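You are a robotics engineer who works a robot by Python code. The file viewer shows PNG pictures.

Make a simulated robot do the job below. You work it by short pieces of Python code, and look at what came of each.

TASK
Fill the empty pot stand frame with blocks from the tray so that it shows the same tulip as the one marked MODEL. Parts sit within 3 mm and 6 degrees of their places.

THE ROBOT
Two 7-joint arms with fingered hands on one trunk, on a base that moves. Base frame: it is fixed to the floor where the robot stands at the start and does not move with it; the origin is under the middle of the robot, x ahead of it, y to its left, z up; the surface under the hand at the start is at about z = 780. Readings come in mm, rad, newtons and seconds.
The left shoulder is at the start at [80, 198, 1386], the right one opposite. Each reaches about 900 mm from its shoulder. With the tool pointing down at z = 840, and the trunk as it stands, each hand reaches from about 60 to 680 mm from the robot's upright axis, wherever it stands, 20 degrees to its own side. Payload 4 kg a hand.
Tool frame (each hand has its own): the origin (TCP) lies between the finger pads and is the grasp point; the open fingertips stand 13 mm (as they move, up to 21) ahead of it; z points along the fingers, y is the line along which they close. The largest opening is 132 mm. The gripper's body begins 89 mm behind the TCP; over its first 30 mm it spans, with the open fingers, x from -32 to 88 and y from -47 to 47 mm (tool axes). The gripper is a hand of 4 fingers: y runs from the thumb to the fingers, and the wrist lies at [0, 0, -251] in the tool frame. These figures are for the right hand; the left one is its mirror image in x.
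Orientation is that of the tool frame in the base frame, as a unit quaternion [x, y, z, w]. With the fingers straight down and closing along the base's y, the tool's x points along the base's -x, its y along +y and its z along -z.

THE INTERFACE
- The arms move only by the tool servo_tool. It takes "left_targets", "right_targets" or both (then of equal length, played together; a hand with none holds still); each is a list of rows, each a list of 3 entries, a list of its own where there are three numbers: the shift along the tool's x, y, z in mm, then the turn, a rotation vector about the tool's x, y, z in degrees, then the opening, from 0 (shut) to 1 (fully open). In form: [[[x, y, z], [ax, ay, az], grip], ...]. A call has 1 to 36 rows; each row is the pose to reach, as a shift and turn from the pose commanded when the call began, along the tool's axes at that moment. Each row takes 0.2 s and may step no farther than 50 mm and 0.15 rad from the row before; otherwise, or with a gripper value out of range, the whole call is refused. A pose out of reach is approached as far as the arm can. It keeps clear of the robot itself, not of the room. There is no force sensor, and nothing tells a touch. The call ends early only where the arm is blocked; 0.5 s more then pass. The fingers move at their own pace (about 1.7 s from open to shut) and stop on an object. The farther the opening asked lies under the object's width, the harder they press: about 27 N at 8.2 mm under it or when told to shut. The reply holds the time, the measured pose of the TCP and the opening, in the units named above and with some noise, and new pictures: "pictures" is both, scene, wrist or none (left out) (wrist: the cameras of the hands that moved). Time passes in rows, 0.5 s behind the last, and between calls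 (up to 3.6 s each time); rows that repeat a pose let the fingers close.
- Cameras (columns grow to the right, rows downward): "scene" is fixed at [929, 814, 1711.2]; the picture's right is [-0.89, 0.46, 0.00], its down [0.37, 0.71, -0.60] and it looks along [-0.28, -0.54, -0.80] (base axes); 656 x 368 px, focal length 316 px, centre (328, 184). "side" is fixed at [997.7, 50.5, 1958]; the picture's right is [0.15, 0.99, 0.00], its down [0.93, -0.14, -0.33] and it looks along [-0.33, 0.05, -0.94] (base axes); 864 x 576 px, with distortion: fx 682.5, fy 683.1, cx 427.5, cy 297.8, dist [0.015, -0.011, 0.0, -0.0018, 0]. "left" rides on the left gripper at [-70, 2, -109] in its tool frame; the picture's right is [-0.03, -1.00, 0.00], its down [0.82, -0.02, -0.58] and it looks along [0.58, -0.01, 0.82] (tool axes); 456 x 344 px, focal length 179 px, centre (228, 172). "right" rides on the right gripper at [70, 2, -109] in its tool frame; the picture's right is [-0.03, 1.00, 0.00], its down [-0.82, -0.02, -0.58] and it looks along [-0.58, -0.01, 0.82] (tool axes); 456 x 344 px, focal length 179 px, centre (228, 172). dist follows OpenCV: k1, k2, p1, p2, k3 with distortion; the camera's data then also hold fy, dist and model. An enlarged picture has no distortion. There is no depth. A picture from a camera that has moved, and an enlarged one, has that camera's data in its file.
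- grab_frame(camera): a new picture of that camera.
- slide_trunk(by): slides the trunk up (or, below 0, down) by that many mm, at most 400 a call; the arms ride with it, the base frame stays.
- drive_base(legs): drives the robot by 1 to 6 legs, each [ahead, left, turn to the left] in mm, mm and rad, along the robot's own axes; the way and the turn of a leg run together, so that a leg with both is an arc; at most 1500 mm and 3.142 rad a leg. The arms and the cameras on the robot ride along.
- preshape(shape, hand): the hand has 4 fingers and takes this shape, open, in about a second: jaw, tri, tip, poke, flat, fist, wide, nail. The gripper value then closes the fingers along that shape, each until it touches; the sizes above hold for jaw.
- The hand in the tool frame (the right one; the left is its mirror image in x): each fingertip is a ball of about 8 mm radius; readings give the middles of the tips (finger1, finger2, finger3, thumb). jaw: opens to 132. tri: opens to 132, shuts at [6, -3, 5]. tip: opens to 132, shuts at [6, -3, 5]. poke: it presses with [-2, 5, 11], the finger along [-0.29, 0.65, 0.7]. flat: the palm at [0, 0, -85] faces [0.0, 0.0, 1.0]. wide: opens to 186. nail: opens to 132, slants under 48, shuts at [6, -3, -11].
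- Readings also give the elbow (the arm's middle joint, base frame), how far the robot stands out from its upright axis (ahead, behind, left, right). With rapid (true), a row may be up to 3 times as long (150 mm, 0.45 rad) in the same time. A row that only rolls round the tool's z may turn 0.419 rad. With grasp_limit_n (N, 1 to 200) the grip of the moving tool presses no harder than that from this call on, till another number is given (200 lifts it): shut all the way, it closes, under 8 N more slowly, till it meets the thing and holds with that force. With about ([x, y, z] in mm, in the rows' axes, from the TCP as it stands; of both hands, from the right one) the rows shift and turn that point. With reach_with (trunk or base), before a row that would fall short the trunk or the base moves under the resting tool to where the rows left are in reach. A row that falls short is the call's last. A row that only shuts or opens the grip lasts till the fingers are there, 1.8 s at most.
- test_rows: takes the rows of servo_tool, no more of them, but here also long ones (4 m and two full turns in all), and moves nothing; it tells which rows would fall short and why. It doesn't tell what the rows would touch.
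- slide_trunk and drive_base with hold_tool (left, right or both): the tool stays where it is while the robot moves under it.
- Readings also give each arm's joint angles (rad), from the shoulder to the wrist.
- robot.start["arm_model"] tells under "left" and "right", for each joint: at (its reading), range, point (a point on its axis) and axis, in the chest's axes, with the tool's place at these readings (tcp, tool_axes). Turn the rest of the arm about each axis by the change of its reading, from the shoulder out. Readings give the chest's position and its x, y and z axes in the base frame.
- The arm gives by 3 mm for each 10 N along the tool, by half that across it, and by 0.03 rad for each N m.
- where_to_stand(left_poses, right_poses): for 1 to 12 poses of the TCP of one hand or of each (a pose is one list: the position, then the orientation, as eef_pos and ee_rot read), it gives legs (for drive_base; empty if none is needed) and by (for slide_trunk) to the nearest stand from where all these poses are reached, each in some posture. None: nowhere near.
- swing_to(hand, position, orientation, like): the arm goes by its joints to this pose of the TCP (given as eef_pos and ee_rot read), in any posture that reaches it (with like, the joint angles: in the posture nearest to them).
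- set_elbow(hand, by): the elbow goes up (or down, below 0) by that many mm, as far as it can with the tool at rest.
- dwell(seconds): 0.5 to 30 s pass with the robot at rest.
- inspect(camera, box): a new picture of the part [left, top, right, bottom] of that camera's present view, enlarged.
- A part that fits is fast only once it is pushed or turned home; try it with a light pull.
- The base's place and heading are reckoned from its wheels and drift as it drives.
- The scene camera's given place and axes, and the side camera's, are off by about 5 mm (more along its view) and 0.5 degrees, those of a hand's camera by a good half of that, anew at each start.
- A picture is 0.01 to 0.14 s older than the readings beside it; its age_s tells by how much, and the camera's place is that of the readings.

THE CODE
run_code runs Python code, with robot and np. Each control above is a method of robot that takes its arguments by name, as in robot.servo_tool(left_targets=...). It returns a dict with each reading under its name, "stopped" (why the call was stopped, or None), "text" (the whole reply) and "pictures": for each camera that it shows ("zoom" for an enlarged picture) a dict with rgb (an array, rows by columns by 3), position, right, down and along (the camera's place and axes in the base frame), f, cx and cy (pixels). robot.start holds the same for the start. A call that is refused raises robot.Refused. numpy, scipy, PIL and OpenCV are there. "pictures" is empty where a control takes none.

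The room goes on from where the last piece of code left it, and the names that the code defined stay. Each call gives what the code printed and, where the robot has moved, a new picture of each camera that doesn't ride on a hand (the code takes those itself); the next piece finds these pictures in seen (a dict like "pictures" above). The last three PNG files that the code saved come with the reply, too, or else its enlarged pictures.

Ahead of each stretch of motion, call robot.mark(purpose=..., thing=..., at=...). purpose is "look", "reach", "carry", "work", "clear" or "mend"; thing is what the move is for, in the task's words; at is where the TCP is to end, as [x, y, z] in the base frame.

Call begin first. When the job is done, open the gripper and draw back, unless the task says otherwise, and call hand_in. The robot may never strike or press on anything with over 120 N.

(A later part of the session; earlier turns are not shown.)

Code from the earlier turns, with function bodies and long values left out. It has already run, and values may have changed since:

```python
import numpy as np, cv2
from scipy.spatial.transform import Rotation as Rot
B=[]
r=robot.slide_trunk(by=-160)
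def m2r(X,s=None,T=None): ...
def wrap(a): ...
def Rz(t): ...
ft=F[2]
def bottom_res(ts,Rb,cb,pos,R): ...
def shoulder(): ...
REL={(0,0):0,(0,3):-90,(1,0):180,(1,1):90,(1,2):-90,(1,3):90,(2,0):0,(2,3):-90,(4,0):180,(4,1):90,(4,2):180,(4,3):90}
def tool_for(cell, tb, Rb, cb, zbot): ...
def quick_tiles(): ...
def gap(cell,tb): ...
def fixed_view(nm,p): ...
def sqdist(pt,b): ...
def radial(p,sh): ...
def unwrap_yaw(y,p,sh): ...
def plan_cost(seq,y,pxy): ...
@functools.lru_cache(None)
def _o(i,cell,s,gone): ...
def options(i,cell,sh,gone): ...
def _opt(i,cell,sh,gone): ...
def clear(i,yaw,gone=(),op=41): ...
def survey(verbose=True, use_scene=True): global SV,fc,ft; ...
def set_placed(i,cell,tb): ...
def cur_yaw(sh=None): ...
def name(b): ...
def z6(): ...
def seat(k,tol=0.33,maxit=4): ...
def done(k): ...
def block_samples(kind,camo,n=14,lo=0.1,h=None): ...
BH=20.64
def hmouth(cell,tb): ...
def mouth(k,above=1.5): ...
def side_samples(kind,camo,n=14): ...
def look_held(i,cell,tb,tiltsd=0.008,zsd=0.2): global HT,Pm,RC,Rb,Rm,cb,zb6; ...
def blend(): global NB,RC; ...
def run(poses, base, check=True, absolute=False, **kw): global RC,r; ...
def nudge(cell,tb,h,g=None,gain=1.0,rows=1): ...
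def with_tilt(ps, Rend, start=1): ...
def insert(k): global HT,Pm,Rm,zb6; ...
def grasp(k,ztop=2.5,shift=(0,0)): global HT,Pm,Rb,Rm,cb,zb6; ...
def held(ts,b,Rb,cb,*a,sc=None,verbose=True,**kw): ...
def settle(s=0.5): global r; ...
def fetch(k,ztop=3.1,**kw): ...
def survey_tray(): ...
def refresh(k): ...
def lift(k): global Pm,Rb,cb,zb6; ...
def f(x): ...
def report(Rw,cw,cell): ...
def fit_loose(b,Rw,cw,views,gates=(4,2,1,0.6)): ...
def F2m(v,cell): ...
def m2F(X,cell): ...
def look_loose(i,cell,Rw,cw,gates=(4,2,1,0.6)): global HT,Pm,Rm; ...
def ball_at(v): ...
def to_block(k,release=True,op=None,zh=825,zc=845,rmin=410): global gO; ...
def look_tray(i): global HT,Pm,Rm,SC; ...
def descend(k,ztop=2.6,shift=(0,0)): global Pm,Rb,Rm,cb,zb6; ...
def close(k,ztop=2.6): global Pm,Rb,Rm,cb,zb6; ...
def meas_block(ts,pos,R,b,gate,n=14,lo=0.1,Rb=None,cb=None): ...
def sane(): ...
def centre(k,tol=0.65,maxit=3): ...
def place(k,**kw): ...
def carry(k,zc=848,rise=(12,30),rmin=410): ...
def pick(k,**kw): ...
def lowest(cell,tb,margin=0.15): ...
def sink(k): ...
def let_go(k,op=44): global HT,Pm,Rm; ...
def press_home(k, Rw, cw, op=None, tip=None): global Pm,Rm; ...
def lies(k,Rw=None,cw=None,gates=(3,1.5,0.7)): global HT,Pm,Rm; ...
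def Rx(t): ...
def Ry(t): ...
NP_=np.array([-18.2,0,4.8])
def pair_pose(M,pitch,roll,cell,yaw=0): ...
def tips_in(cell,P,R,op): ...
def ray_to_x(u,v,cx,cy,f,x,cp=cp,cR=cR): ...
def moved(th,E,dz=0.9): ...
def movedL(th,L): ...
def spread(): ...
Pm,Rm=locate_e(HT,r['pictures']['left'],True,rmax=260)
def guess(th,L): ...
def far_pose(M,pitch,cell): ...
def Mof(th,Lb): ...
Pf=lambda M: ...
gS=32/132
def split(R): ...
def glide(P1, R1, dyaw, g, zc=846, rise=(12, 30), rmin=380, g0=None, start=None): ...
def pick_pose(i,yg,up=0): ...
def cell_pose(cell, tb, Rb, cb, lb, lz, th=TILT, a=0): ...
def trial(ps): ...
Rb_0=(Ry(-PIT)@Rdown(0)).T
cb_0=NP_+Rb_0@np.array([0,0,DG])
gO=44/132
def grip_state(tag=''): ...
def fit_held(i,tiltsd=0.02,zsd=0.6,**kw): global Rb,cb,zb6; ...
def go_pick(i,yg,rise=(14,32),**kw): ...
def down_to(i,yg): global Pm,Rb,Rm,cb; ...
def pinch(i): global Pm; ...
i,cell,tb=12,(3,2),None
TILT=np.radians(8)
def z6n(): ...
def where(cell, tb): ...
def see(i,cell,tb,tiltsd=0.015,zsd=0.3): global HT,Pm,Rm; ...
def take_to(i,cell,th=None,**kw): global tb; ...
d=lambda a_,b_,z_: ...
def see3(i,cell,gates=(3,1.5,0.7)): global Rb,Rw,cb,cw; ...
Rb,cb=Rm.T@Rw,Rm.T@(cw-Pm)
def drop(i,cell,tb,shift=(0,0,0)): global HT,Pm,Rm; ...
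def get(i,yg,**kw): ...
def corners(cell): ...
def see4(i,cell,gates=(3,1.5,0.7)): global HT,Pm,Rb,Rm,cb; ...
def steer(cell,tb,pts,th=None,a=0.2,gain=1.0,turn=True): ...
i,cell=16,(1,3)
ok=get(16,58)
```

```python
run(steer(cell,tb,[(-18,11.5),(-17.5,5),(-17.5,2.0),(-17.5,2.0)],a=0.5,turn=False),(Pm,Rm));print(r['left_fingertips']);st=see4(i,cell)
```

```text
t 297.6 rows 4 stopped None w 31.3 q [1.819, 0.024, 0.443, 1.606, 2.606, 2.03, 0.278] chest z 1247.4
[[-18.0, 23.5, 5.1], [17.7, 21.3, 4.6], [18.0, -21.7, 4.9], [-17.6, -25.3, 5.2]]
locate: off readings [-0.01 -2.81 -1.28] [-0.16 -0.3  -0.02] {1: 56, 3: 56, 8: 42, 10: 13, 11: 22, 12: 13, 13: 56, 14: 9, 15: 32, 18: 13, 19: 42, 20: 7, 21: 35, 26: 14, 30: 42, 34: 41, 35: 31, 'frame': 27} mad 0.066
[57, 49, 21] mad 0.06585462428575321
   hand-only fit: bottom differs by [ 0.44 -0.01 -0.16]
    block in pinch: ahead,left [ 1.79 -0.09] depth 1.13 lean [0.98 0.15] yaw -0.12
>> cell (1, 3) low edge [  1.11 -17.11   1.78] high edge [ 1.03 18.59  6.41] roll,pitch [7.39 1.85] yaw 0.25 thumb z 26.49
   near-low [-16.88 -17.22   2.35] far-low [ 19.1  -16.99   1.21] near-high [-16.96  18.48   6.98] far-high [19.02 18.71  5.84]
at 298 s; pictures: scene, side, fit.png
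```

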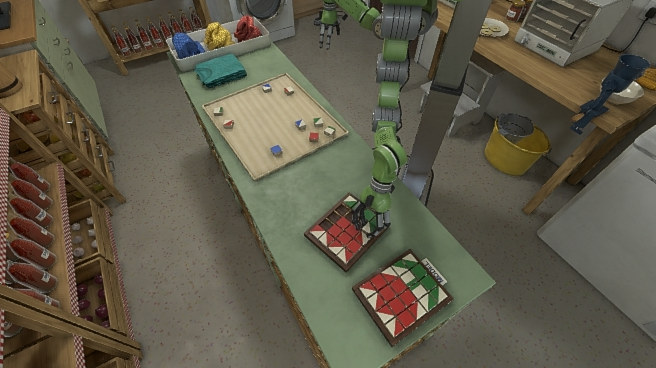

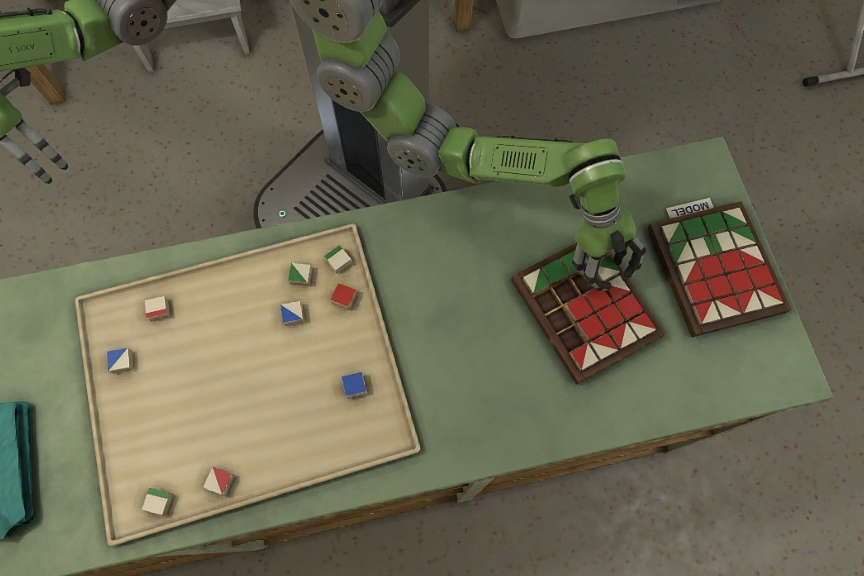

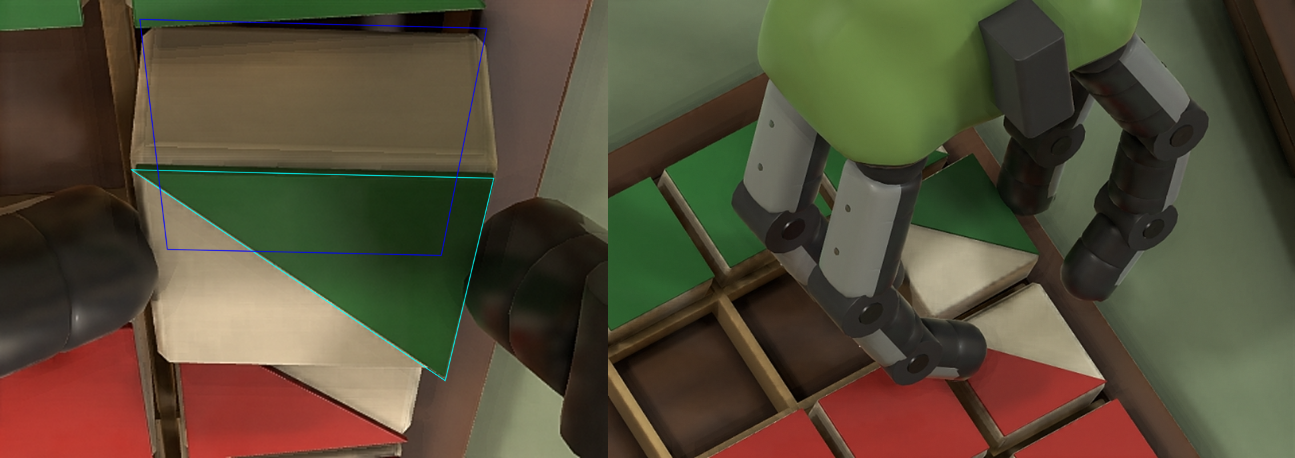

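```python
run(steer(cell,tb,[(-17.65,1.9),(-17.65,1.3),(-17.65,-1.8),(-17.6,-5.0)],a=0.25,turn=False),(Pm,Rm));print(r['left_fingertips']);st=see4(i,cell)
```

```text
t 298.7 rows 4 stopped None w 32.1 q [1.82, 0.021, 0.433, 1.606, 2.618, 2.009, 0.286] chest z 1247.4
[[-18.0, 23.5, 5.1], [17.7, 21.3, 4.6], [17.1, -22.0, 5.8], [-17.6, -25.3, 5.2]]
locate: off readings [-0.03 -2.84  0.34] [-0.18 -0.41 -0.05] {1: 56, 3: 56, 8: 42, 10: 21, 11: 21, 12: 6, 13: 56, 14: 8, 15: 33, 18: 9, 19: 42, 21: 42, 26: 11, 30: 42, 34: 40, 35: 30, 'frame': 24} mad 0.068
[53, 47, 22] mad 0.062273746194124305
   hand-only fit: bottom differs by [-0.49 -0.12  0.37]
    block in pinch: ahead,left [ 2.04 -0.1 ] depth 1.8 lean [4.32 0.95] yaw 0.43
>> cell (1, 3) low edge [ -1.08 -17.6   -2.26] high edge [-1.54 18.15  1.91] roll,pitch [6.58 5.15] yaw 1.04 thumb z 21.53
   near-low [-19.   -18.02  -0.69] far-low [ 16.85 -17.19  -3.84] near-high [-19.47  17.73   3.49] far-high [16.38 18.57  0.34]
at 299 s; pictures: scene, side, fit.png
```

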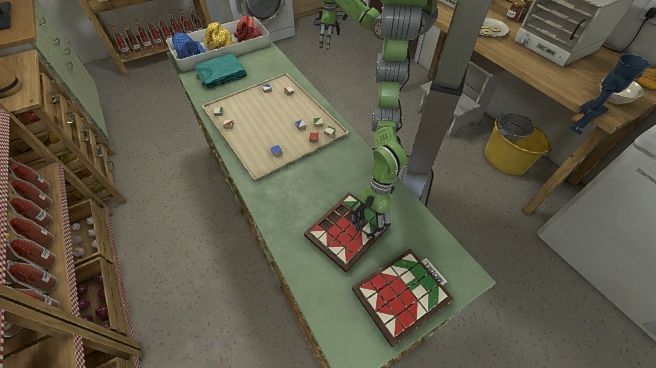

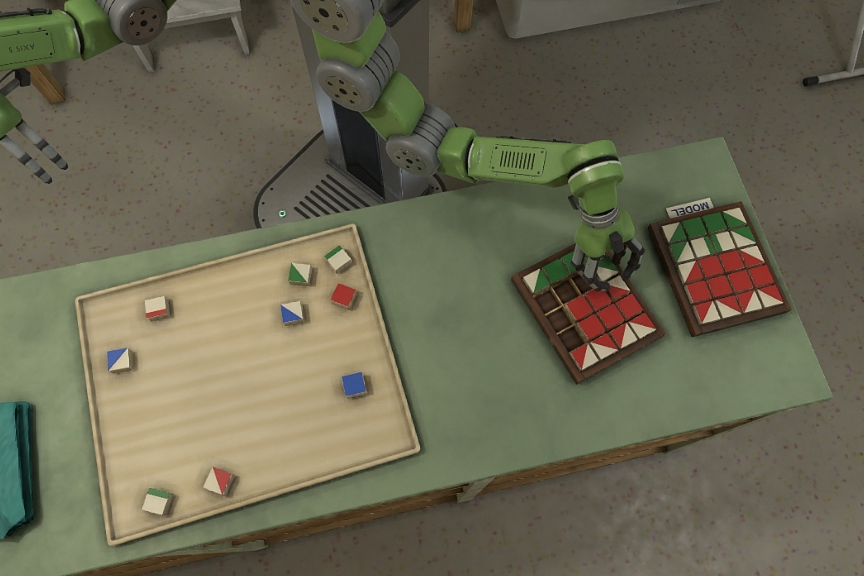

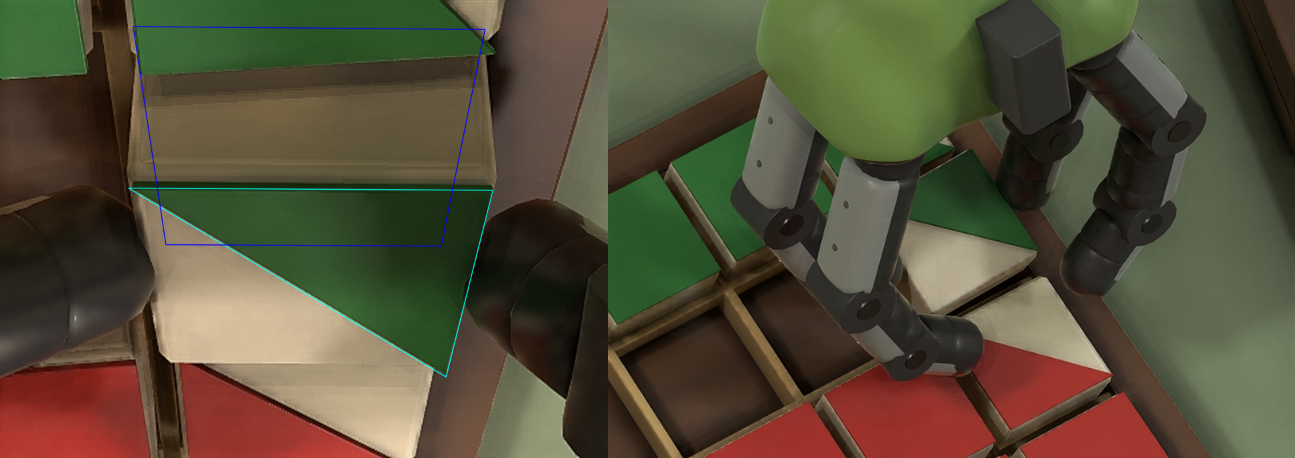

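```python
d=lambda a_,b_,z_:Pm+Rz(ft)@np.array([a_,b_,z_])
run([(d(0.1,0,3.2),Rm,gS),(d(1.2,-0.1,3.3),Rm,gS),(d(1.5,-0.15,3.0),Rm,gS)],(Pm,Rm));print(r['left_fingertips']);st=see4(i,cell)
```

```text
t 299.8 rows 3 stopped None w 31.8 q [1.817, 0.026, 0.436, 1.602, 2.613, 2.016, 0.286] chest z 1247.4
[[-18.0, 23.5, 5.1], [17.8, 22.7, 5.5], [17.1, -22.0, 5.8], [-17.7, -24.7, 6.0]]
locate: off readings [-0.35 -1.61 -0.81] [-0.24 -0.29  0.01] {1: 55, 3: 56, 8: 42, 10: 19, 11: 21, 12: 9, 13: 56, 14: 5, 15: 32, 18: 11, 19: 42, 20: 5, 21: 39, 26: 13, 30: 41, 34: 39, 35: 29, 'frame': 25} mad 0.07
[46, 50, 35] mad 0.08233477129664268
   hand-only fit: bottom differs by [ 1.88 -0.41 -0.83]
    block in pinch: ahead,left [ 2.1  -0.19] depth 1.6 lean [5.12 1.57] yaw 0.34
>> cell (1, 3) low edge [  0.54 -18.45  -0.55] high edge [ 0.11 17.35  3.23] roll,pitch [5.93 5.99] yaw 1.0 thumb z 23.25
   near-low [-17.36 -18.85   1.29] far-low [ 18.44 -18.04  -2.39] near-high [-17.79  16.94   5.07] far-high [18.01 17.76  1.39]
at 300 s; pictures: scene, side, fit.png
```

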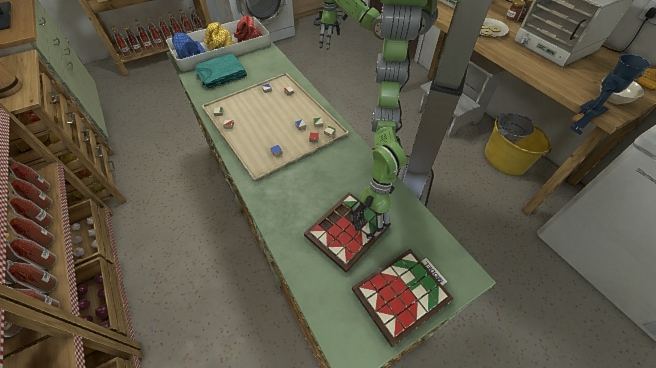

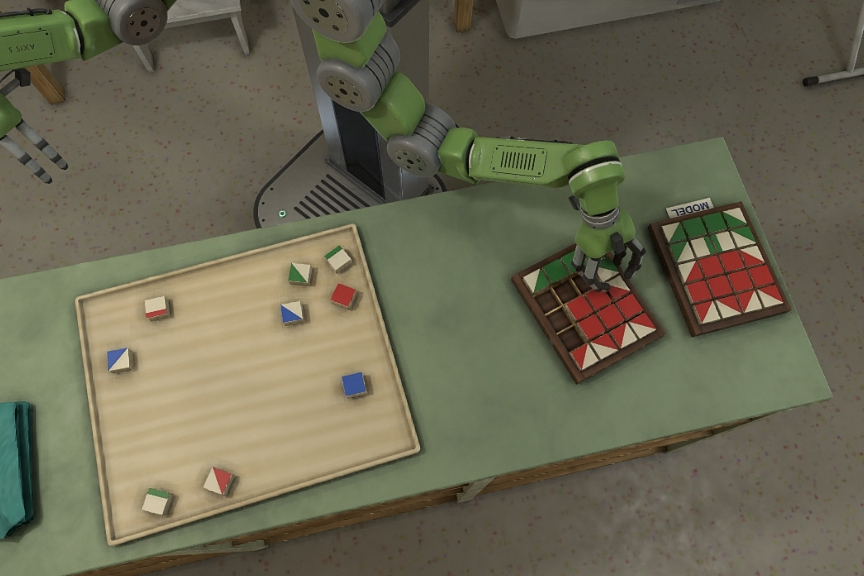

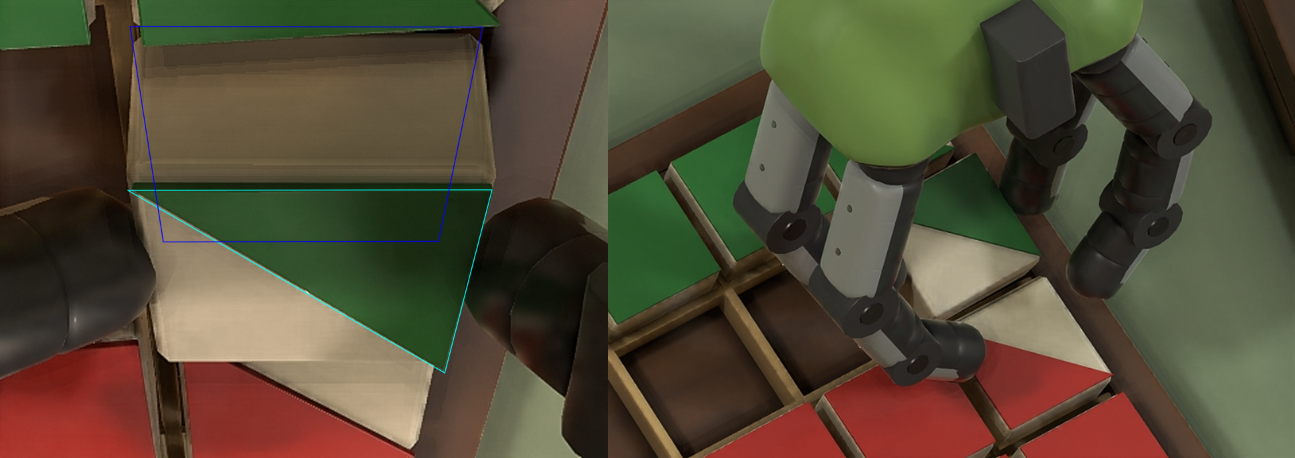

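```python
Mw=Pm+Rm@NP_;R_=Rz(np.radians(-0.6))@Rm;g_=lambda *v:Mw+Rz(ft)@np.array(v,float)-R_@NP_
run([(g_(0,0.55,0),R_,gS),(g_(0,0.6,-1),R_,gS),(g_(-0.1,0.75,-3.6),R_,gS),(g_(-0.1,0.8,-4),R_,gS)],(Pm,Rm));print(r['left_fingertips']);st=see4(i,cell)
```

```text
t 300.8 rows 4 stopped None w 31.8 q [1.82, 0.028, 0.429, 1.595, 2.625, 2.005, 0.274] chest z 1247.4
[[-18.0, 23.5, 5.1], [17.8, 22.7, 5.5], [17.7, -23.4, 5.1], [-18.3, -23.9, 5.9]]
locate: off readings [-0.88 -2.37 -0.84] [-0.26 -0.35  0.01] {1: 53, 3: 56, 8: 42, 10: 28, 11: 20, 12: 13, 13: 56, 14: 9, 15: 30, 18: 7, 19: 42, 21: 42, 26: 14, 30: 42, 31: 36, 34: 36, 35: 24, 'frame': 26} mad 0.071
[58, 50, 48] mad 0.06110434337359623
   hand-only fit: bottom differs by [-0.23 -0.12  0.16]
    block in pinch: ahead,left [ 2.15 -0.38] depth 1.31 lean [5.5  1.46] yaw 0.09
>> cell (1, 3) low edge [  0.2  -17.88  -4.44] high edge [ 0.48 17.91 -0.57] roll,pitch [6.2  6.37] yaw -0.1 thumb z 19.73
   near-low [-17.69 -17.96  -2.45] far-low [ 18.09 -17.81  -6.44] near-high [-17.41  17.83   1.43] far-high [18.37 17.98 -2.56]
at 301 s; pictures: scene, side, fit.png
```

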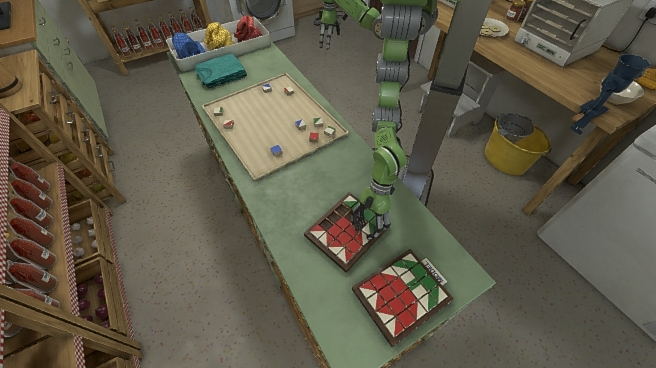

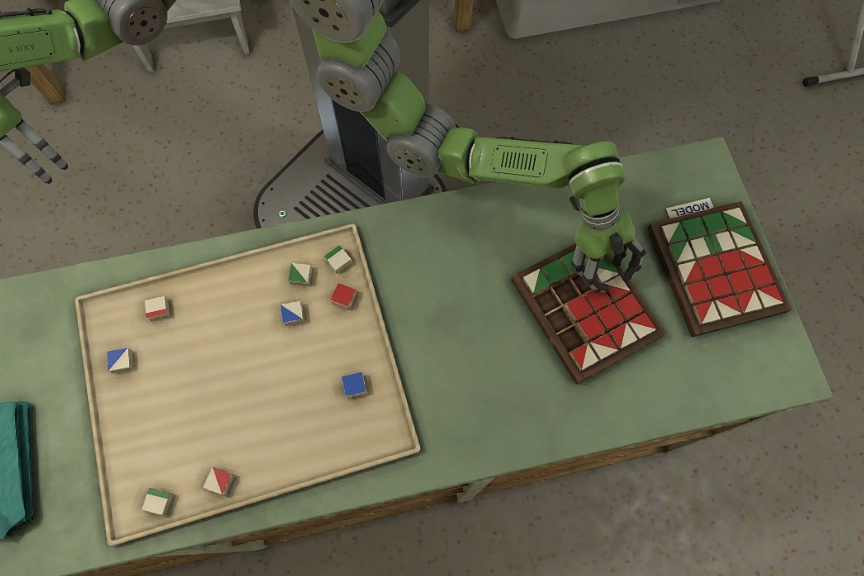

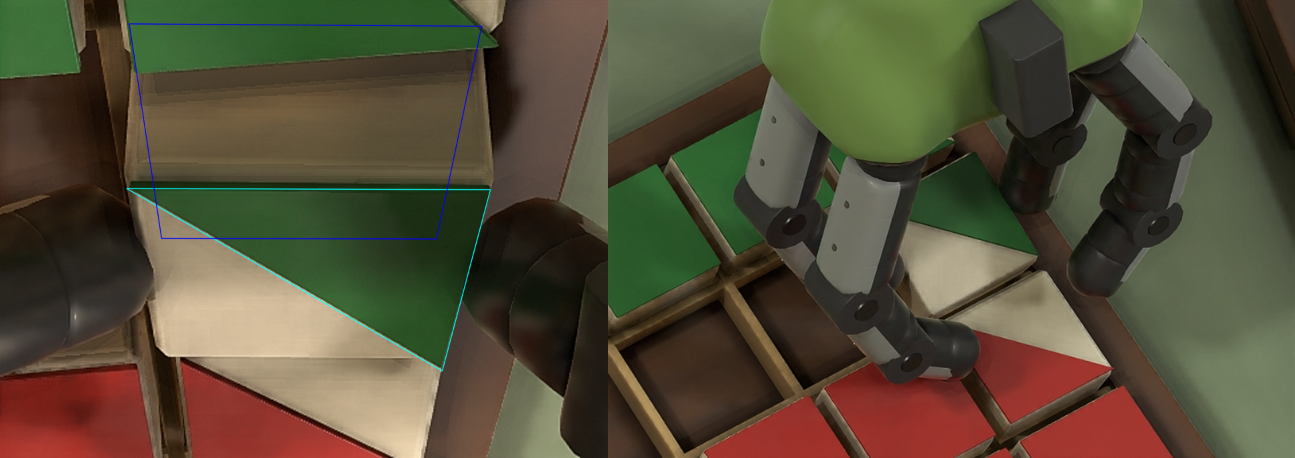

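```python
ok,Rw,cw=drop(i,cell,tb)
```

```text
t 302.0 rows 1 stopped None w 42.8 q [1.82, 0.028, 0.429, 1.595, 2.625, 2.004, 0.274] chest z 1247.4
locate: off readings [-0.89 -2.24 -1.02] [-0.25 -0.34  0.02] {1: 53, 3: 56, 8: 42, 10: 42, 11: 19, 12: 27, 13: 56, 14: 15, 15: 36, 18: 6, 19: 42, 20: 8, 21: 42, 26: 11, 30: 42, 31: 36, 34: 36, 35: 24, 'frame': 21} mad 0.079
[72, 54, 51] mad 0.0818170159521875
turn in frame axes [-0.46 -0.06  0.04]
top [-17.89  17.62  10.31]
top [18.11 17.65 10.35]
top [-17.86 -18.38  10.6 ]
top [ 18.14 -18.35  10.64]
bottom [-17.87  17.46  -9.69]
bottom [18.13 17.48 -9.65]
bottom [-17.84 -18.54  -9.39]
bottom [ 18.16 -18.51  -9.36]
tips [array([  0.77, -31.65,  12.1 ]), array([ 33.21, -31.93,  27.4 ]), array([34.28, 26.09, 34.87]), array([ 2.05, 28.63, 19.95])]
lies at [ 0.12 -0.36 -0.03] lean [-0.06  0.46] True
at 302 s; pictures: scene, side, fit.png, sv.png, cv.png
```

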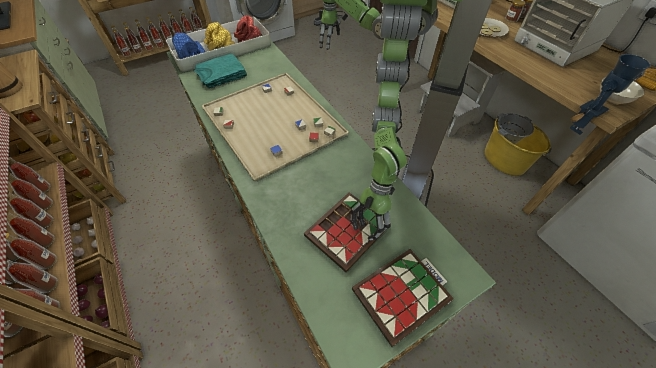

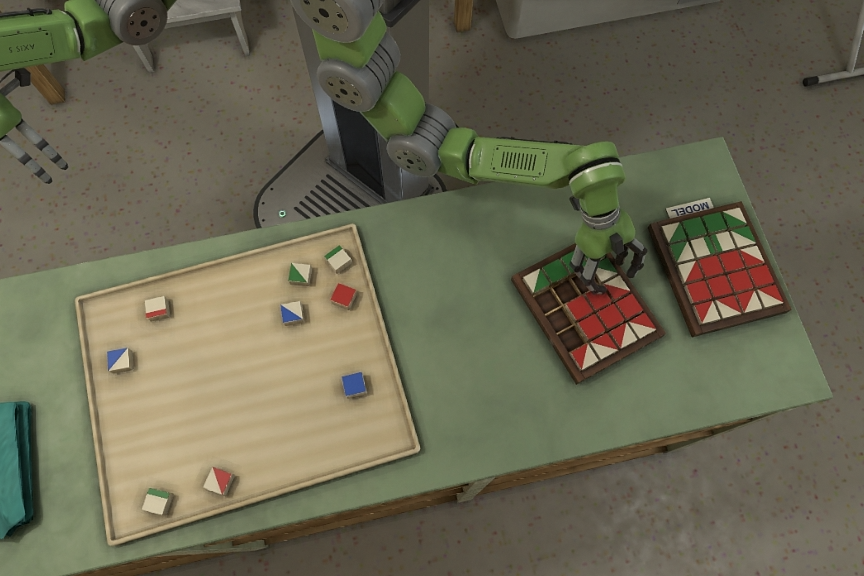

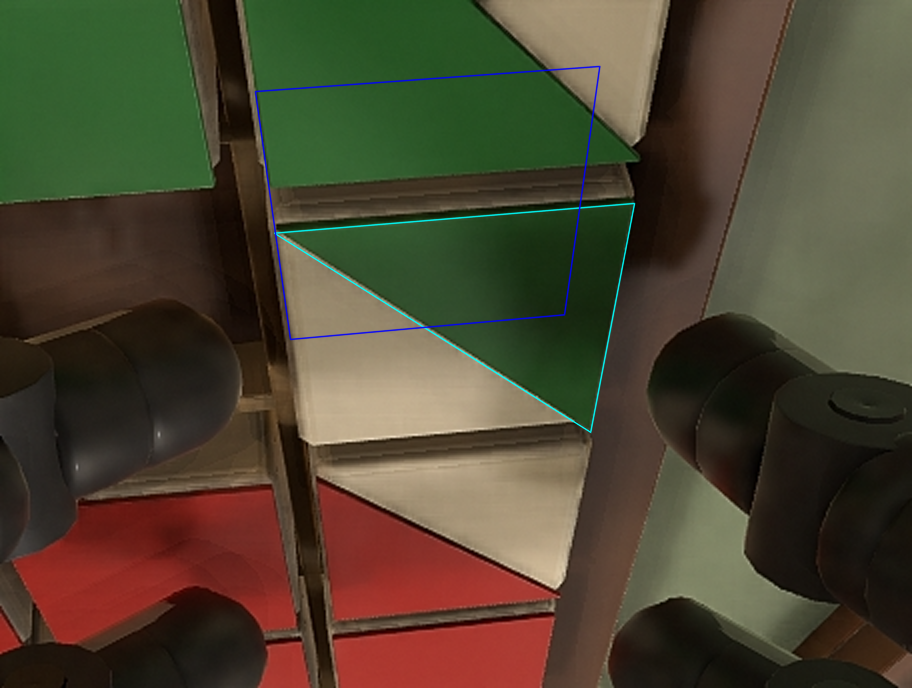

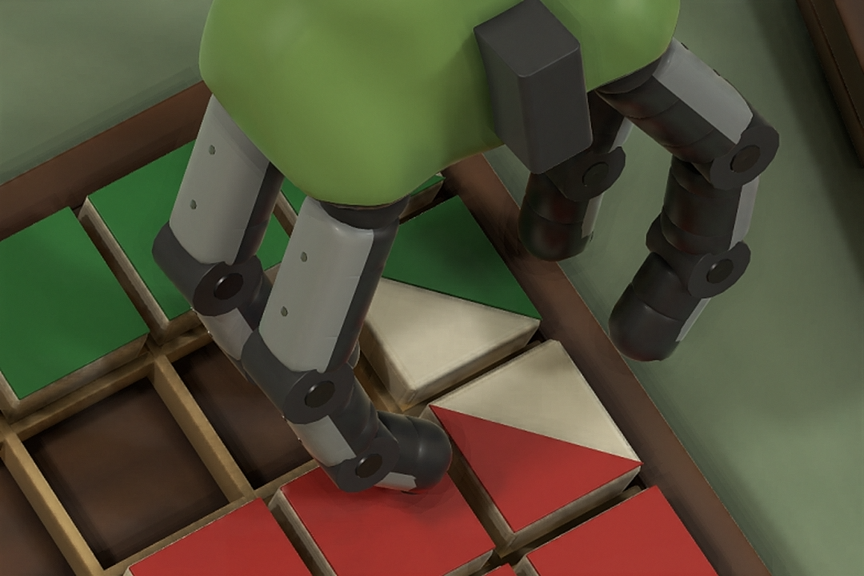

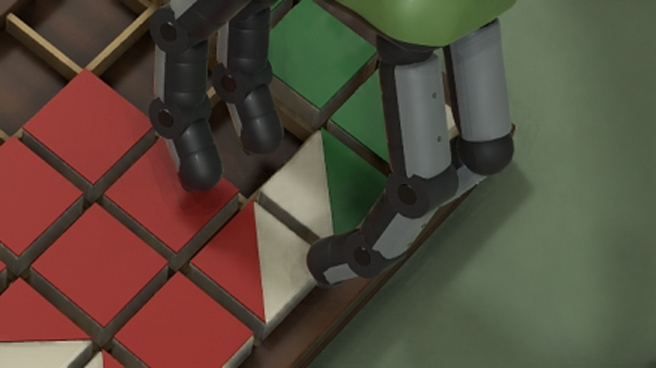

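```python
PITC=np.radians(5)
def cell_pose(cell,tb,Rb,cb,lb,lz,th=None,a=0,ph=None):
    th=TILT if th is None else th;ph=PITC if ph is None else ph
    Q=Rz(ft)@Rx(th)@Ry(ph)@Rz(-ft);top=F2m((a,lb,lz),cell)+Q@Rz(ft)@np.array([0,18,BH]);R=Q@Rz(tb)@Rb.T;return top-R@cb,R
TILT=np.radians(7.5)
x0,y0,h0=r['robot x, y, heading']
def emu(P,R,st):
    x,y,h,dz=st;Q=Rz(h0-h);return np.r_[x0,y0,0]+Q@(P-np.r_[x,y,dz]),Q@R
def reach(P,R,st,yaw):
    P,R=emu(P,R,st);yaw=yaw+h0-st[2];ps=glide(P,R,yaw-cur_yaw(),0.33)
    t=trial(ps);return 'ok' if 'every row' in t else t[:150]
for st in ((106,-235,h0,0),(106,-235,h0,100),(x0,y0,h0,0)):
    print(st)
    for i_,yg in ((22,-112),(22,68),(23,61),(6,-59.5),(6,120.5),(5,150),(5,-120),(5,60),(5,-30),(2,75.5)):
        print('  ',i_,yg,reach(*pick_pose(i_,np.radians(yg)),st,np.radians(yg)))
    for c_ in ((1,2),(1,1),(1,0),(2,0),(3,0)): print('  ',c_,reach(*cell_pose(c_,ft,Rb_0,cb_0,-17.5,-3),st,ft))
```

```text
(106, -235, -0.843, 0)
   22 -112 left hand would fall short: row 19, 20 (row 19: joint 5 at its end (1 is at the shoulder); short by 18.0 mm and 0.052 rad; another posture of the arm 
   22 68 ok
   23 61 ok
   6 -59.5 ok
   6 120.5 ok
   5 150 ok
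   5 -120 left hand would fall short: row 16, 17, 18, 19 (row 16: joint 3, 6 at its end (1 is at the shoulder); short by 11.0 mm and 0.087 rad; another posture 
   5 60 ok
   5 -30 ok
   2 75.5 left hand would fall short: row 16 (row 16: the arm would meet the robot's body; short by 11.0 mm and 0.017 rad; no clear posture reaches the last pos
   (1, 2) left hand would fall short: row 4, 5, 6, 7, 8, 9 (row 4: joint 1 at its end (1 is at the shoulder); short by 20.0 mm and 0.0 rad; no clear posture rea
   (1, 1) left hand would fall short: row 4, 5, 6, 7, 8 (row 4: joint 1 at its end (1 is at the shoulder); short by 10.0 mm and 0.0 rad; the last pose is in rea
   (1, 0) ok
   (2, 0) ok
   (3, 0) ok
(106, -235, -0.843, 100)
   22 -112 left hand would fall short: row 18, 19 (row 18: joint 5 at its end (1 is at the shoulder); short by 108.0 mm and 0.087 rad; the last pose is in reach 
   22 68 left hand would fall short: row 18, 19 (row 18: the arm is stretched; short by 55.0 mm and 0.017 rad; the last pose is in reach with the trunk moved b
   23 61 ok
   6 -59.5 ok
   6 120.5 ok
   5 150 ok
   5 -120 left hand would fall short: row 15, 16, 17 (row 15: joint 3, 6 at its end (1 is at the shoulder); short by 18.0 mm and 0.157 rad; another posture of t
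   5 60 ok
   5 -30 ok
   2 75.5 left hand would fall short: row 18, 19 (row 18: the arm would meet the robot's body; short by 98.0 mm and 0.035 rad; the last pose is in reach with th
   (1, 2) left hand would fall short: row 6, 7, 8, 9, 10, 11, 12, 13, 14, 15, 16, 17, 18, 19 (row 6: joint 1 at its end (1 is at the shoulder); short by 7.0 mm 
   (1, 1) left hand would fall short: row 9, 10, 11, 12, 13, 14, 15, 16, 17, 18, 19 (row 9: joint 1 at its end (1 is at the shoulder); short by 9.0 mm and 0.0 r
   (1, 0) ok
   (2, 0) ok
   (3, 0) left hand would fall short: row 18, 19 (row 18: joint 5 at its end (1 is at the shoulder); short by 20.0 mm and 0.0 rad; another posture of the arm re
(94.2, -27.8, -0.843, 0)
   22 -112 left hand would fall short: row 18, 19, 20, 21, 22, 23 (row 18: joint 5 at its end (1 is at the shoulder); short by 11.0 mm and 0.017 rad; no clear po
   22 68 left hand would fall short: row 18, 19, 20, 21, 22, 23 (row 18: the arm is stretched; short by 30.0 mm and 0.035 rad; no clear posture reaches the las
   23 61 left hand would fall short: row 19, 20, 21 (row 19: the arm is stretched; short by 29.0 mm and 0.035 rad; the last pose is in reach with the trunk mov
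   6 -59.5 left hand would fall short: row 18, 19, 20 (row 18: the arm would meet the robot's body; short by 28.0 mm and 0.07 rad; no clear posture reaches the l
   6 120.5 left hand would fall short: row 15, 16, 17, 18, 19 (row 15: the arm would meet the robot's body; short by 37.0 mm and 0.087 rad; the last pose is in r
   5 150 left hand would fall short: row 16, 17, 18, 19, 20 (row 16: joint 3, 6 at its end (1 is at the shoulder); short by 30.0 mm and 0.105 rad; the last pos
   5 -120 ok
   5 60 ok
   5 -30 ok
   2 75.5 ok
   (1, 2) ok
   (1, 1) ok
   (1, 0) ok
   (2, 0) ok
   (3, 0) ok
at 302 s; pictures: scene, side
```

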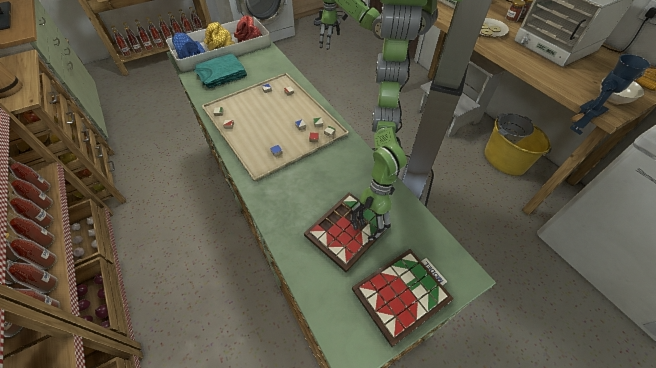

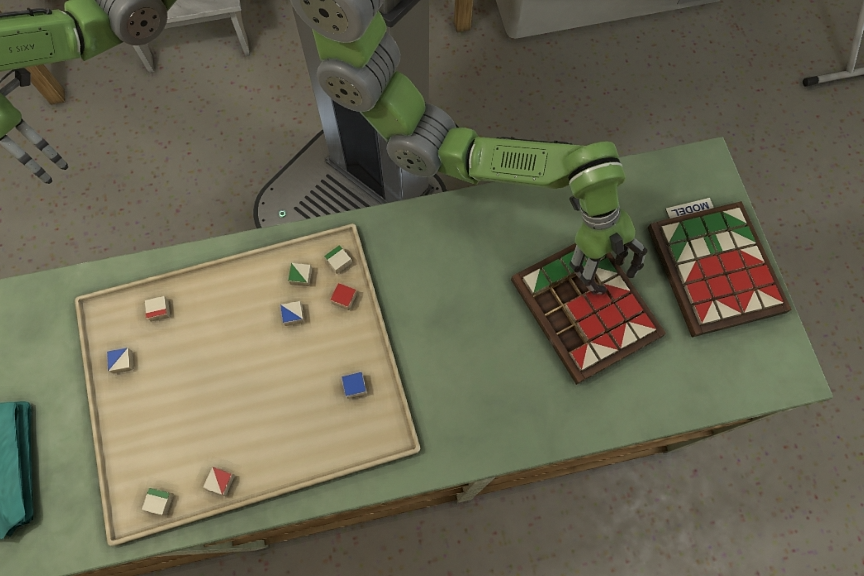

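```python
import time
T0=time.time();res=[]
def okk(P,R,st,yaw): return reach(P,R,st,yaw)=='ok'
tests=[('2',lambda st:okk(*pick_pose(2,np.radians(75.5),-1),st,np.radians(75.5))),('22',lambda st:okk(*pick_pose(22,np.radians(68),-1),st,np.radians(68))),('c12',lambda st:okk(*cell_pose((1,2),ft,Rb_0,cb_0,-10,-3),st,ft)),('6',lambda st:okk(*pick_pose(6,np.radians(-59.5),-1),st,np.radians(-59.5))),('c11',lambda st:okk(*cell_pose((1,1),ft,Rb_0,cb_0,-10,-3),st,ft))]
for y in (-270,-235,-200):
    for h in (-44,-38,-32):
        for dz in (-50,0):
            if time.time()-T0>150: break
            st=(388-0.0667*y-297,y,np.radians(h),dz);o=[n for n,f in tests if f(st)];print(round(st[0]),y,h,dz,o)
print(time.time()-T0)
```

```text
109 -270 -44 -50 ['2', '22', '6', 'c11']
109 -270 -44 0 ['22', '6', 'c11']
109 -270 -38 -50 ['2', '22', 'c12', '6', 'c11']
109 -270 -38 0 ['2', '22', 'c12', '6', 'c11']
109 -270 -32 -50 ['c12', '6', 'c11']
109 -270 -32 0 ['2', 'c12', '6', 'c11']
107 -235 -44 -50 ['22', '6', 'c11']
107 -235 -44 0 ['2', '22', '6', 'c11']
107 -235 -38 -50 ['c12', '6', 'c11']
107 -235 -38 0 ['2', 'c12', '6', 'c11']
107 -235 -32 -50 ['c12', '6', 'c11']
107 -235 -32 0 ['2', 'c12', '6', 'c11']
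104 -200 -44 -50 ['c12', '6', 'c11']
104 -200 -44 0 ['2', 'c12', '6', 'c11']
104 -200 -38 -50 ['c12', '6', 'c11']
104 -200 -38 0 ['c12', '6', 'c11']
104 -200 -32 -50 ['c12', '6', 'c11']
104 -200 -32 0 ['c12', '6', 'c11']
22.228947162628174
at 302 s; pictures: scene, side
```

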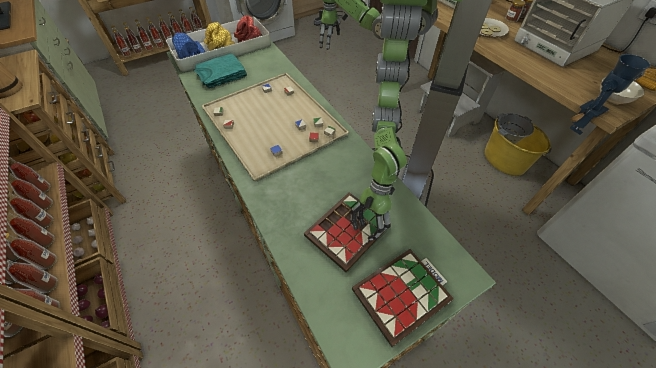

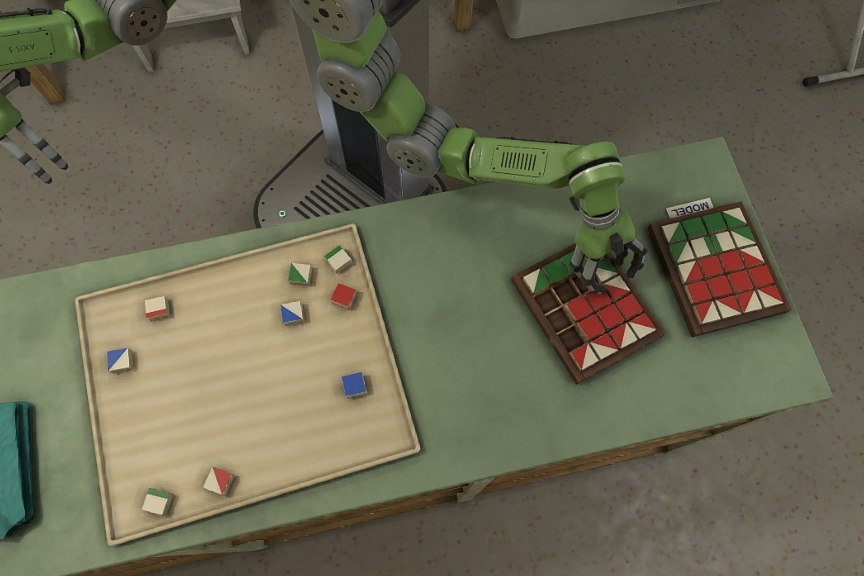

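```python
DG=3.5;cb_0=NP_+Rb_0@np.array([-0.3,0,DG])
def pinch(i):
    global Pm,cb
    e=Rb_0.T@(cb-cb_0);ps=[];G=Pm.copy()
    if abs(e[0])>0.8 or abs(e[1])>1.2 or e[2]>0.9 or e[2]<-0.45: G=Pm+Rm@Rb_0@(e*[0.7,0.8,0.7]);ps=[(G,Rm,gO)];cb=cb_0.copy()
    run(ps+[(G,Rm,gS)],(Pm,Rm));B[i]['where']='hand';Pm=G;print(r['left_fingertips']);return fit_held(i)
def lead(cell,pts,turn=False):
    # rows that bring the block's far low corner through pts [(a,b,z)]
    Rt=cell_pose(cell,tb,Rb,cb,0,0)[1];dv=Rz(-ft)@Rot.from_matrix(Rt@Rm.T).as_rotvec();dv*=(np.abs(dv)>[0.025,0.03,0.006])*turn;R=Rot.from_rotvec(Rz(ft)@dv).as_matrix()@Rm
    X=cb+Rb@Rz(ft-tb)@np.array([18,-18,-BH]);return [(F2m(p,cell)-R@X,R,gS) for p in pts]
def take_to(i,cell,**kw):
    global tb
    y0=cur_yaw();rel=wrap(split(Rm@Rb)[1]-split(Rm@Rb_0)[1]);tb=ft+np.round(rel/(np.pi/2))*np.pi/2
    if B[i]['kind']!='full': assert abs(wrap(tb-ft-np.radians(REL[cell])))<0.01,np.degrees(tb-ft)
    P1,R1=cell_pose(cell,tb,Rb,cb,-17.0,16.5,a=-1.0);ps=glide(P1,R1,ft-y0,gS,zc=850,**kw)
    robot.mark(purpose='carry',thing=name(B[i])+' to its cell in the pot stand frame',at=[float(a) for a in m2r(P1-[0,0,18])])
    run(ps+[ps[-1]],(Pm,Rm),absolute=True);print(r['left_fingertips']);return see(i,cell,tb,0.04,0.8)
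def to_mouth(i,cell):
    z0=2.3 if cell[1]==0 else 0
    run(lead(cell,[(17.6,-17.2,11),(17.6,-17.2,z0+4),(17.6,-17.2,z0+1.8),(17.6,-17.2,z0+1.8)],True),(Pm,Rm));return see4(i,cell)
i,cell=5,(3,0);ok=get(5,60);print(ok)
if ok:
    st=take_to(i,cell)
    if np.abs(st[0][0]+1)<4.5 and abs(st[0][1]+17)<4.5 and st[0][2]>10: st=to_mouth(i,cell)
```

```text
t 305.8 rows 18 stopped None w 42.8 q [0.211, -0.522, 0.74, 1.857, 1.326, 2.876, 1.688] chest z 1248.2
locate: off readings [-1.   -1.3  -0.64] [ 0.03 -0.13  0.02] {4: 12, 5: 56, 6: 36, 17: 19} mad 0.05
   actual minus commanded turn [ 0.43 -0.32  0.02]
   block 5 in tool [-25.28   2.21  19.2 ] yaw off -0.05 tool lean [12.49 21.31]
   its own fit differs by [-0.03  0.   -0.03] [0.01 0.05 0.16]
frame moved [0.01 0.08] 0.03 n 50
  placed 16 (1, 3) off [ 0.03 -0.43] yaw 0.01 height -0.18 tilt [-0.16 -0.41] [42, 42]
t 306.7 rows 4 stopped None w 42.8 q [0.215, -0.435, 0.569, 1.915, 1.417, 2.787, 1.78] chest z 1248.2
held top [-16.9   -0.24   1.1 ] bottom [-25.76  -0.27  19.74] lean [24.57  0.08] n 93 0 0 mad 0.056 bot/side res [0 0]
    block in pinch: ahead,left [-0.08  0.24] depth 3.89 lean [ 0.4  -0.08] yaw -0.06
t 307.6 rows 1 stopped None w 32.7 q [0.215, -0.435, 0.571, 1.915, 1.417, 2.787, 1.78] chest z 1248.2
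[[-18.1, 25.5, 5.2], [17.8, 24.9, 4.3], [18.0, -23.8, 5.1], [-18.0, -24.1, 4.3]]
held top [-16.1    0.69   1.07] bottom [-24.73   0.46  19.82] lean [23.94  0.64] n 86 16 0 mad 0.032 bot/side res [0.05 0.  ]
    block in pinch: ahead,left [ 0.64 -0.69] depth 4.26 lean [-0.3  -0.64] yaw 0.39
True
t 311.0 rows 15 stopped None w 32.5 q [1.463, 0.143, 0.473, 1.452, 2.409, 2.108, 0.539] chest z 1246.4
[[-18.3, 24.1, 4.2], [18.4, 24.2, 5.8], [18.0, -23.8, 5.1], [-18.5, -25.2, 5.1]]
locate: off readings [-0.64 -2.91 -0.12] [-0.2  -0.11  0.04] {7: 6, 10: 24, 12: 56, 13: 56, 14: 56, 15: 56, 18: 42, 19: 42, 20: 5, 21: 42, 'frame': 19} mad 0.05
   actual minus commanded turn [-0.15  0.03 -0.05]
held top [-16.36   0.43   0.8 ] bottom [-24.87   0.52  19.6 ] lean [23.62 -0.24] n 92 16 0 mad 0.016 bot/side res [0.02 0.  ]
    block in pinch: ahead,left [ 0.29 -0.43] depth 4.4 lean [-0.65  0.24] yaw 0.39
>> cell (3, 0) low edge [ -0.92 -18.78  16.12] high edge [-0.93 16.99 20.19] roll,pitch [6.47 4.73] yaw 0.29 thumb z 36.97
t 312.4 rows 4 stopped None w 31.8 q [1.466, 0.147, 0.449, 1.445, 2.433, 2.065, 0.564] chest z 1246.4
locate: off readings [-1.63 -1.85 -0.84] [-0.14 -0.09 -0.05] {7: 17, 10: 20, 12: 56, 13: 56, 14: 56, 15: 56, 18: 34, 19: 42, 21: 42, 'frame': 19} mad 0.056
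[83, 39, 52] mad 0.0696700900062236
   hand-only fit: bottom differs by [ 0.58 -0.06 -0.37]
    block in pinch: ahead,left [-0.07 -0.38] depth 4.62 lean [-0.5  -0.75] yaw 0.29
>> cell (3, 0) low edge [ -1.05 -16.79   5.72] high edge [-0.95 18.9  10.37] roll,pitch [7.41 4.93] yaw 0.17 thumb z 26.54
   near-low [-18.98 -16.95   7.26] far-low [ 16.89 -16.64   4.19] near-high [-18.88  18.75  11.9 ] far-high [16.98 19.06  8.83]
at 312 s; pictures: scene, side, pick.png, held.png, fit.png
```

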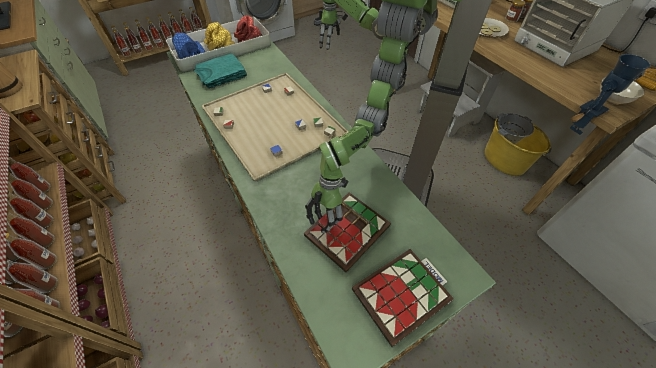

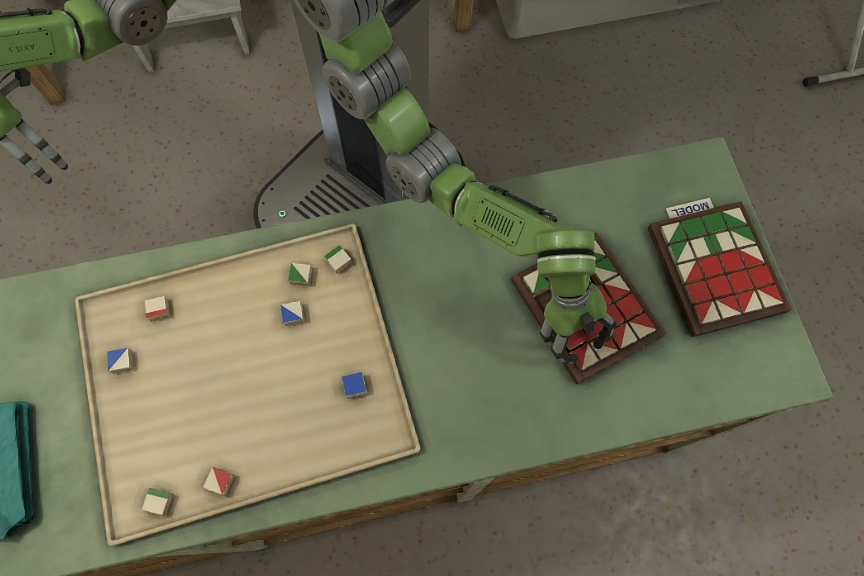

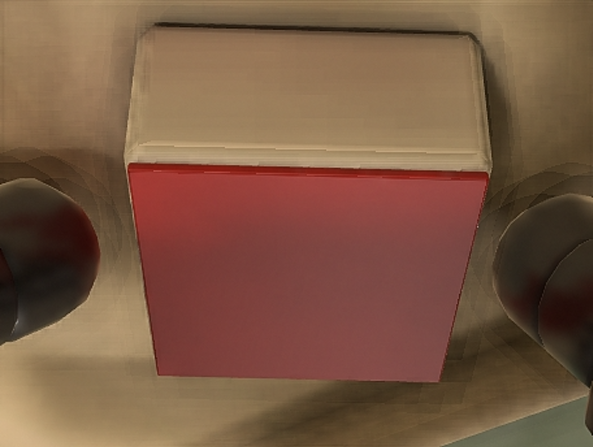

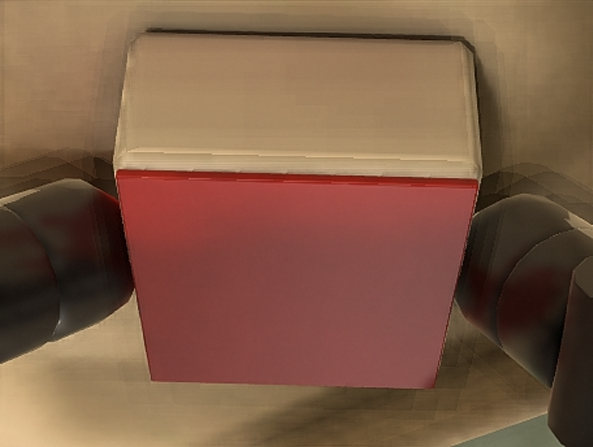

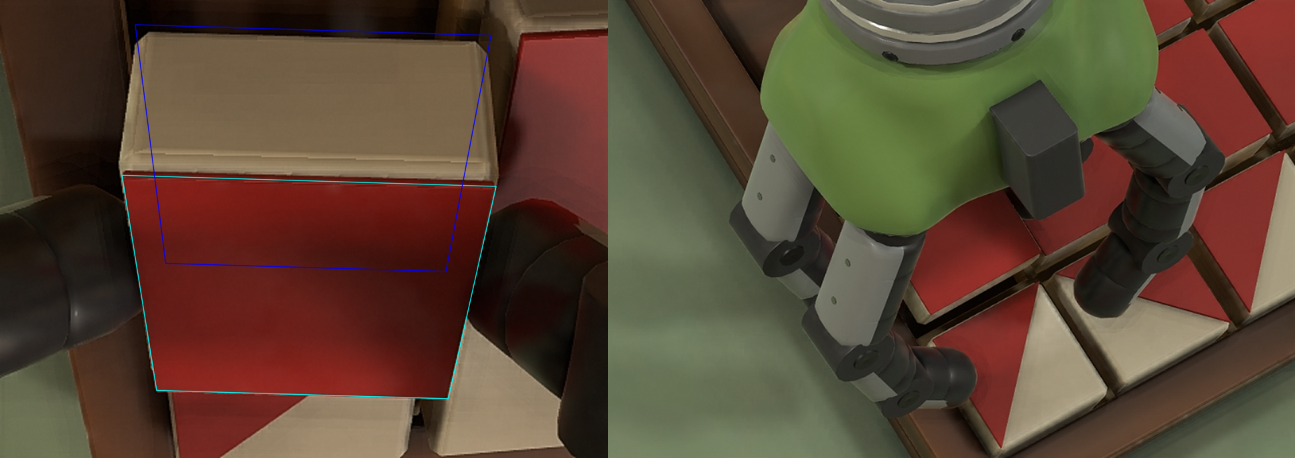

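```python
def enter(i,cell,zt=20.4):
    X=cb+Rb@Rz(ft-tb)@np.array([18,-18,-BH]);z=m2F(Pm+Rm@X,cell)[2];T=m2F(Pm+Rm@np.array([-18.2,-23,4.8]),cell)[2];ze=max(z-(T-zt),-5.5);print('   corner goes to',round(ze,2))
    run(lead(cell,[(17.6,-17.3,min(z,1.2)),(17.8,-17.4,-1.3),(18.4,-17.55,(ze-1.3)/2-0.3),(18.4,-17.6,ze),(18.4,-17.6,ze)]),(Pm,Rm));return see4(i,cell)
st=enter(i,cell)
```

```text
corner goes to -1.96
t 313.5 rows 5 stopped None w 32.3 q [1.463, 0.15, 0.435, 1.438, 2.443, 2.04, 0.579] chest z 1246.4
locate: off readings [-0.55 -2.15  0.1 ] [-0.14 -0.14 -0.04] {7: 22, 10: 20, 12: 56, 13: 56, 14: 56, 15: 56, 18: 32, 19: 42, 21: 42, 'frame': 22} mad 0.055
[79, 46, 51] mad 0.05607653898456159
   hand-only fit: bottom differs by [ 0.64 -0.   -0.41]
    block in pinch: ahead,left [-0.07  0.1 ] depth 4.7 lean [ 0.3  -0.41] yaw 0.15
>> cell (3, 0) low edge [  0.45 -17.01   0.09] high edge [ 0.59 18.71  4.62] roll,pitch [7.22 5.69] yaw 0.14 thumb z 20.76
   near-low [-17.46 -17.16   1.87] far-low [ 18.36 -16.85  -1.68] near-high [-17.32  18.55   6.39] far-high [18.5  18.86  2.84]
at 314 s; pictures: scene, side, fit.png
```

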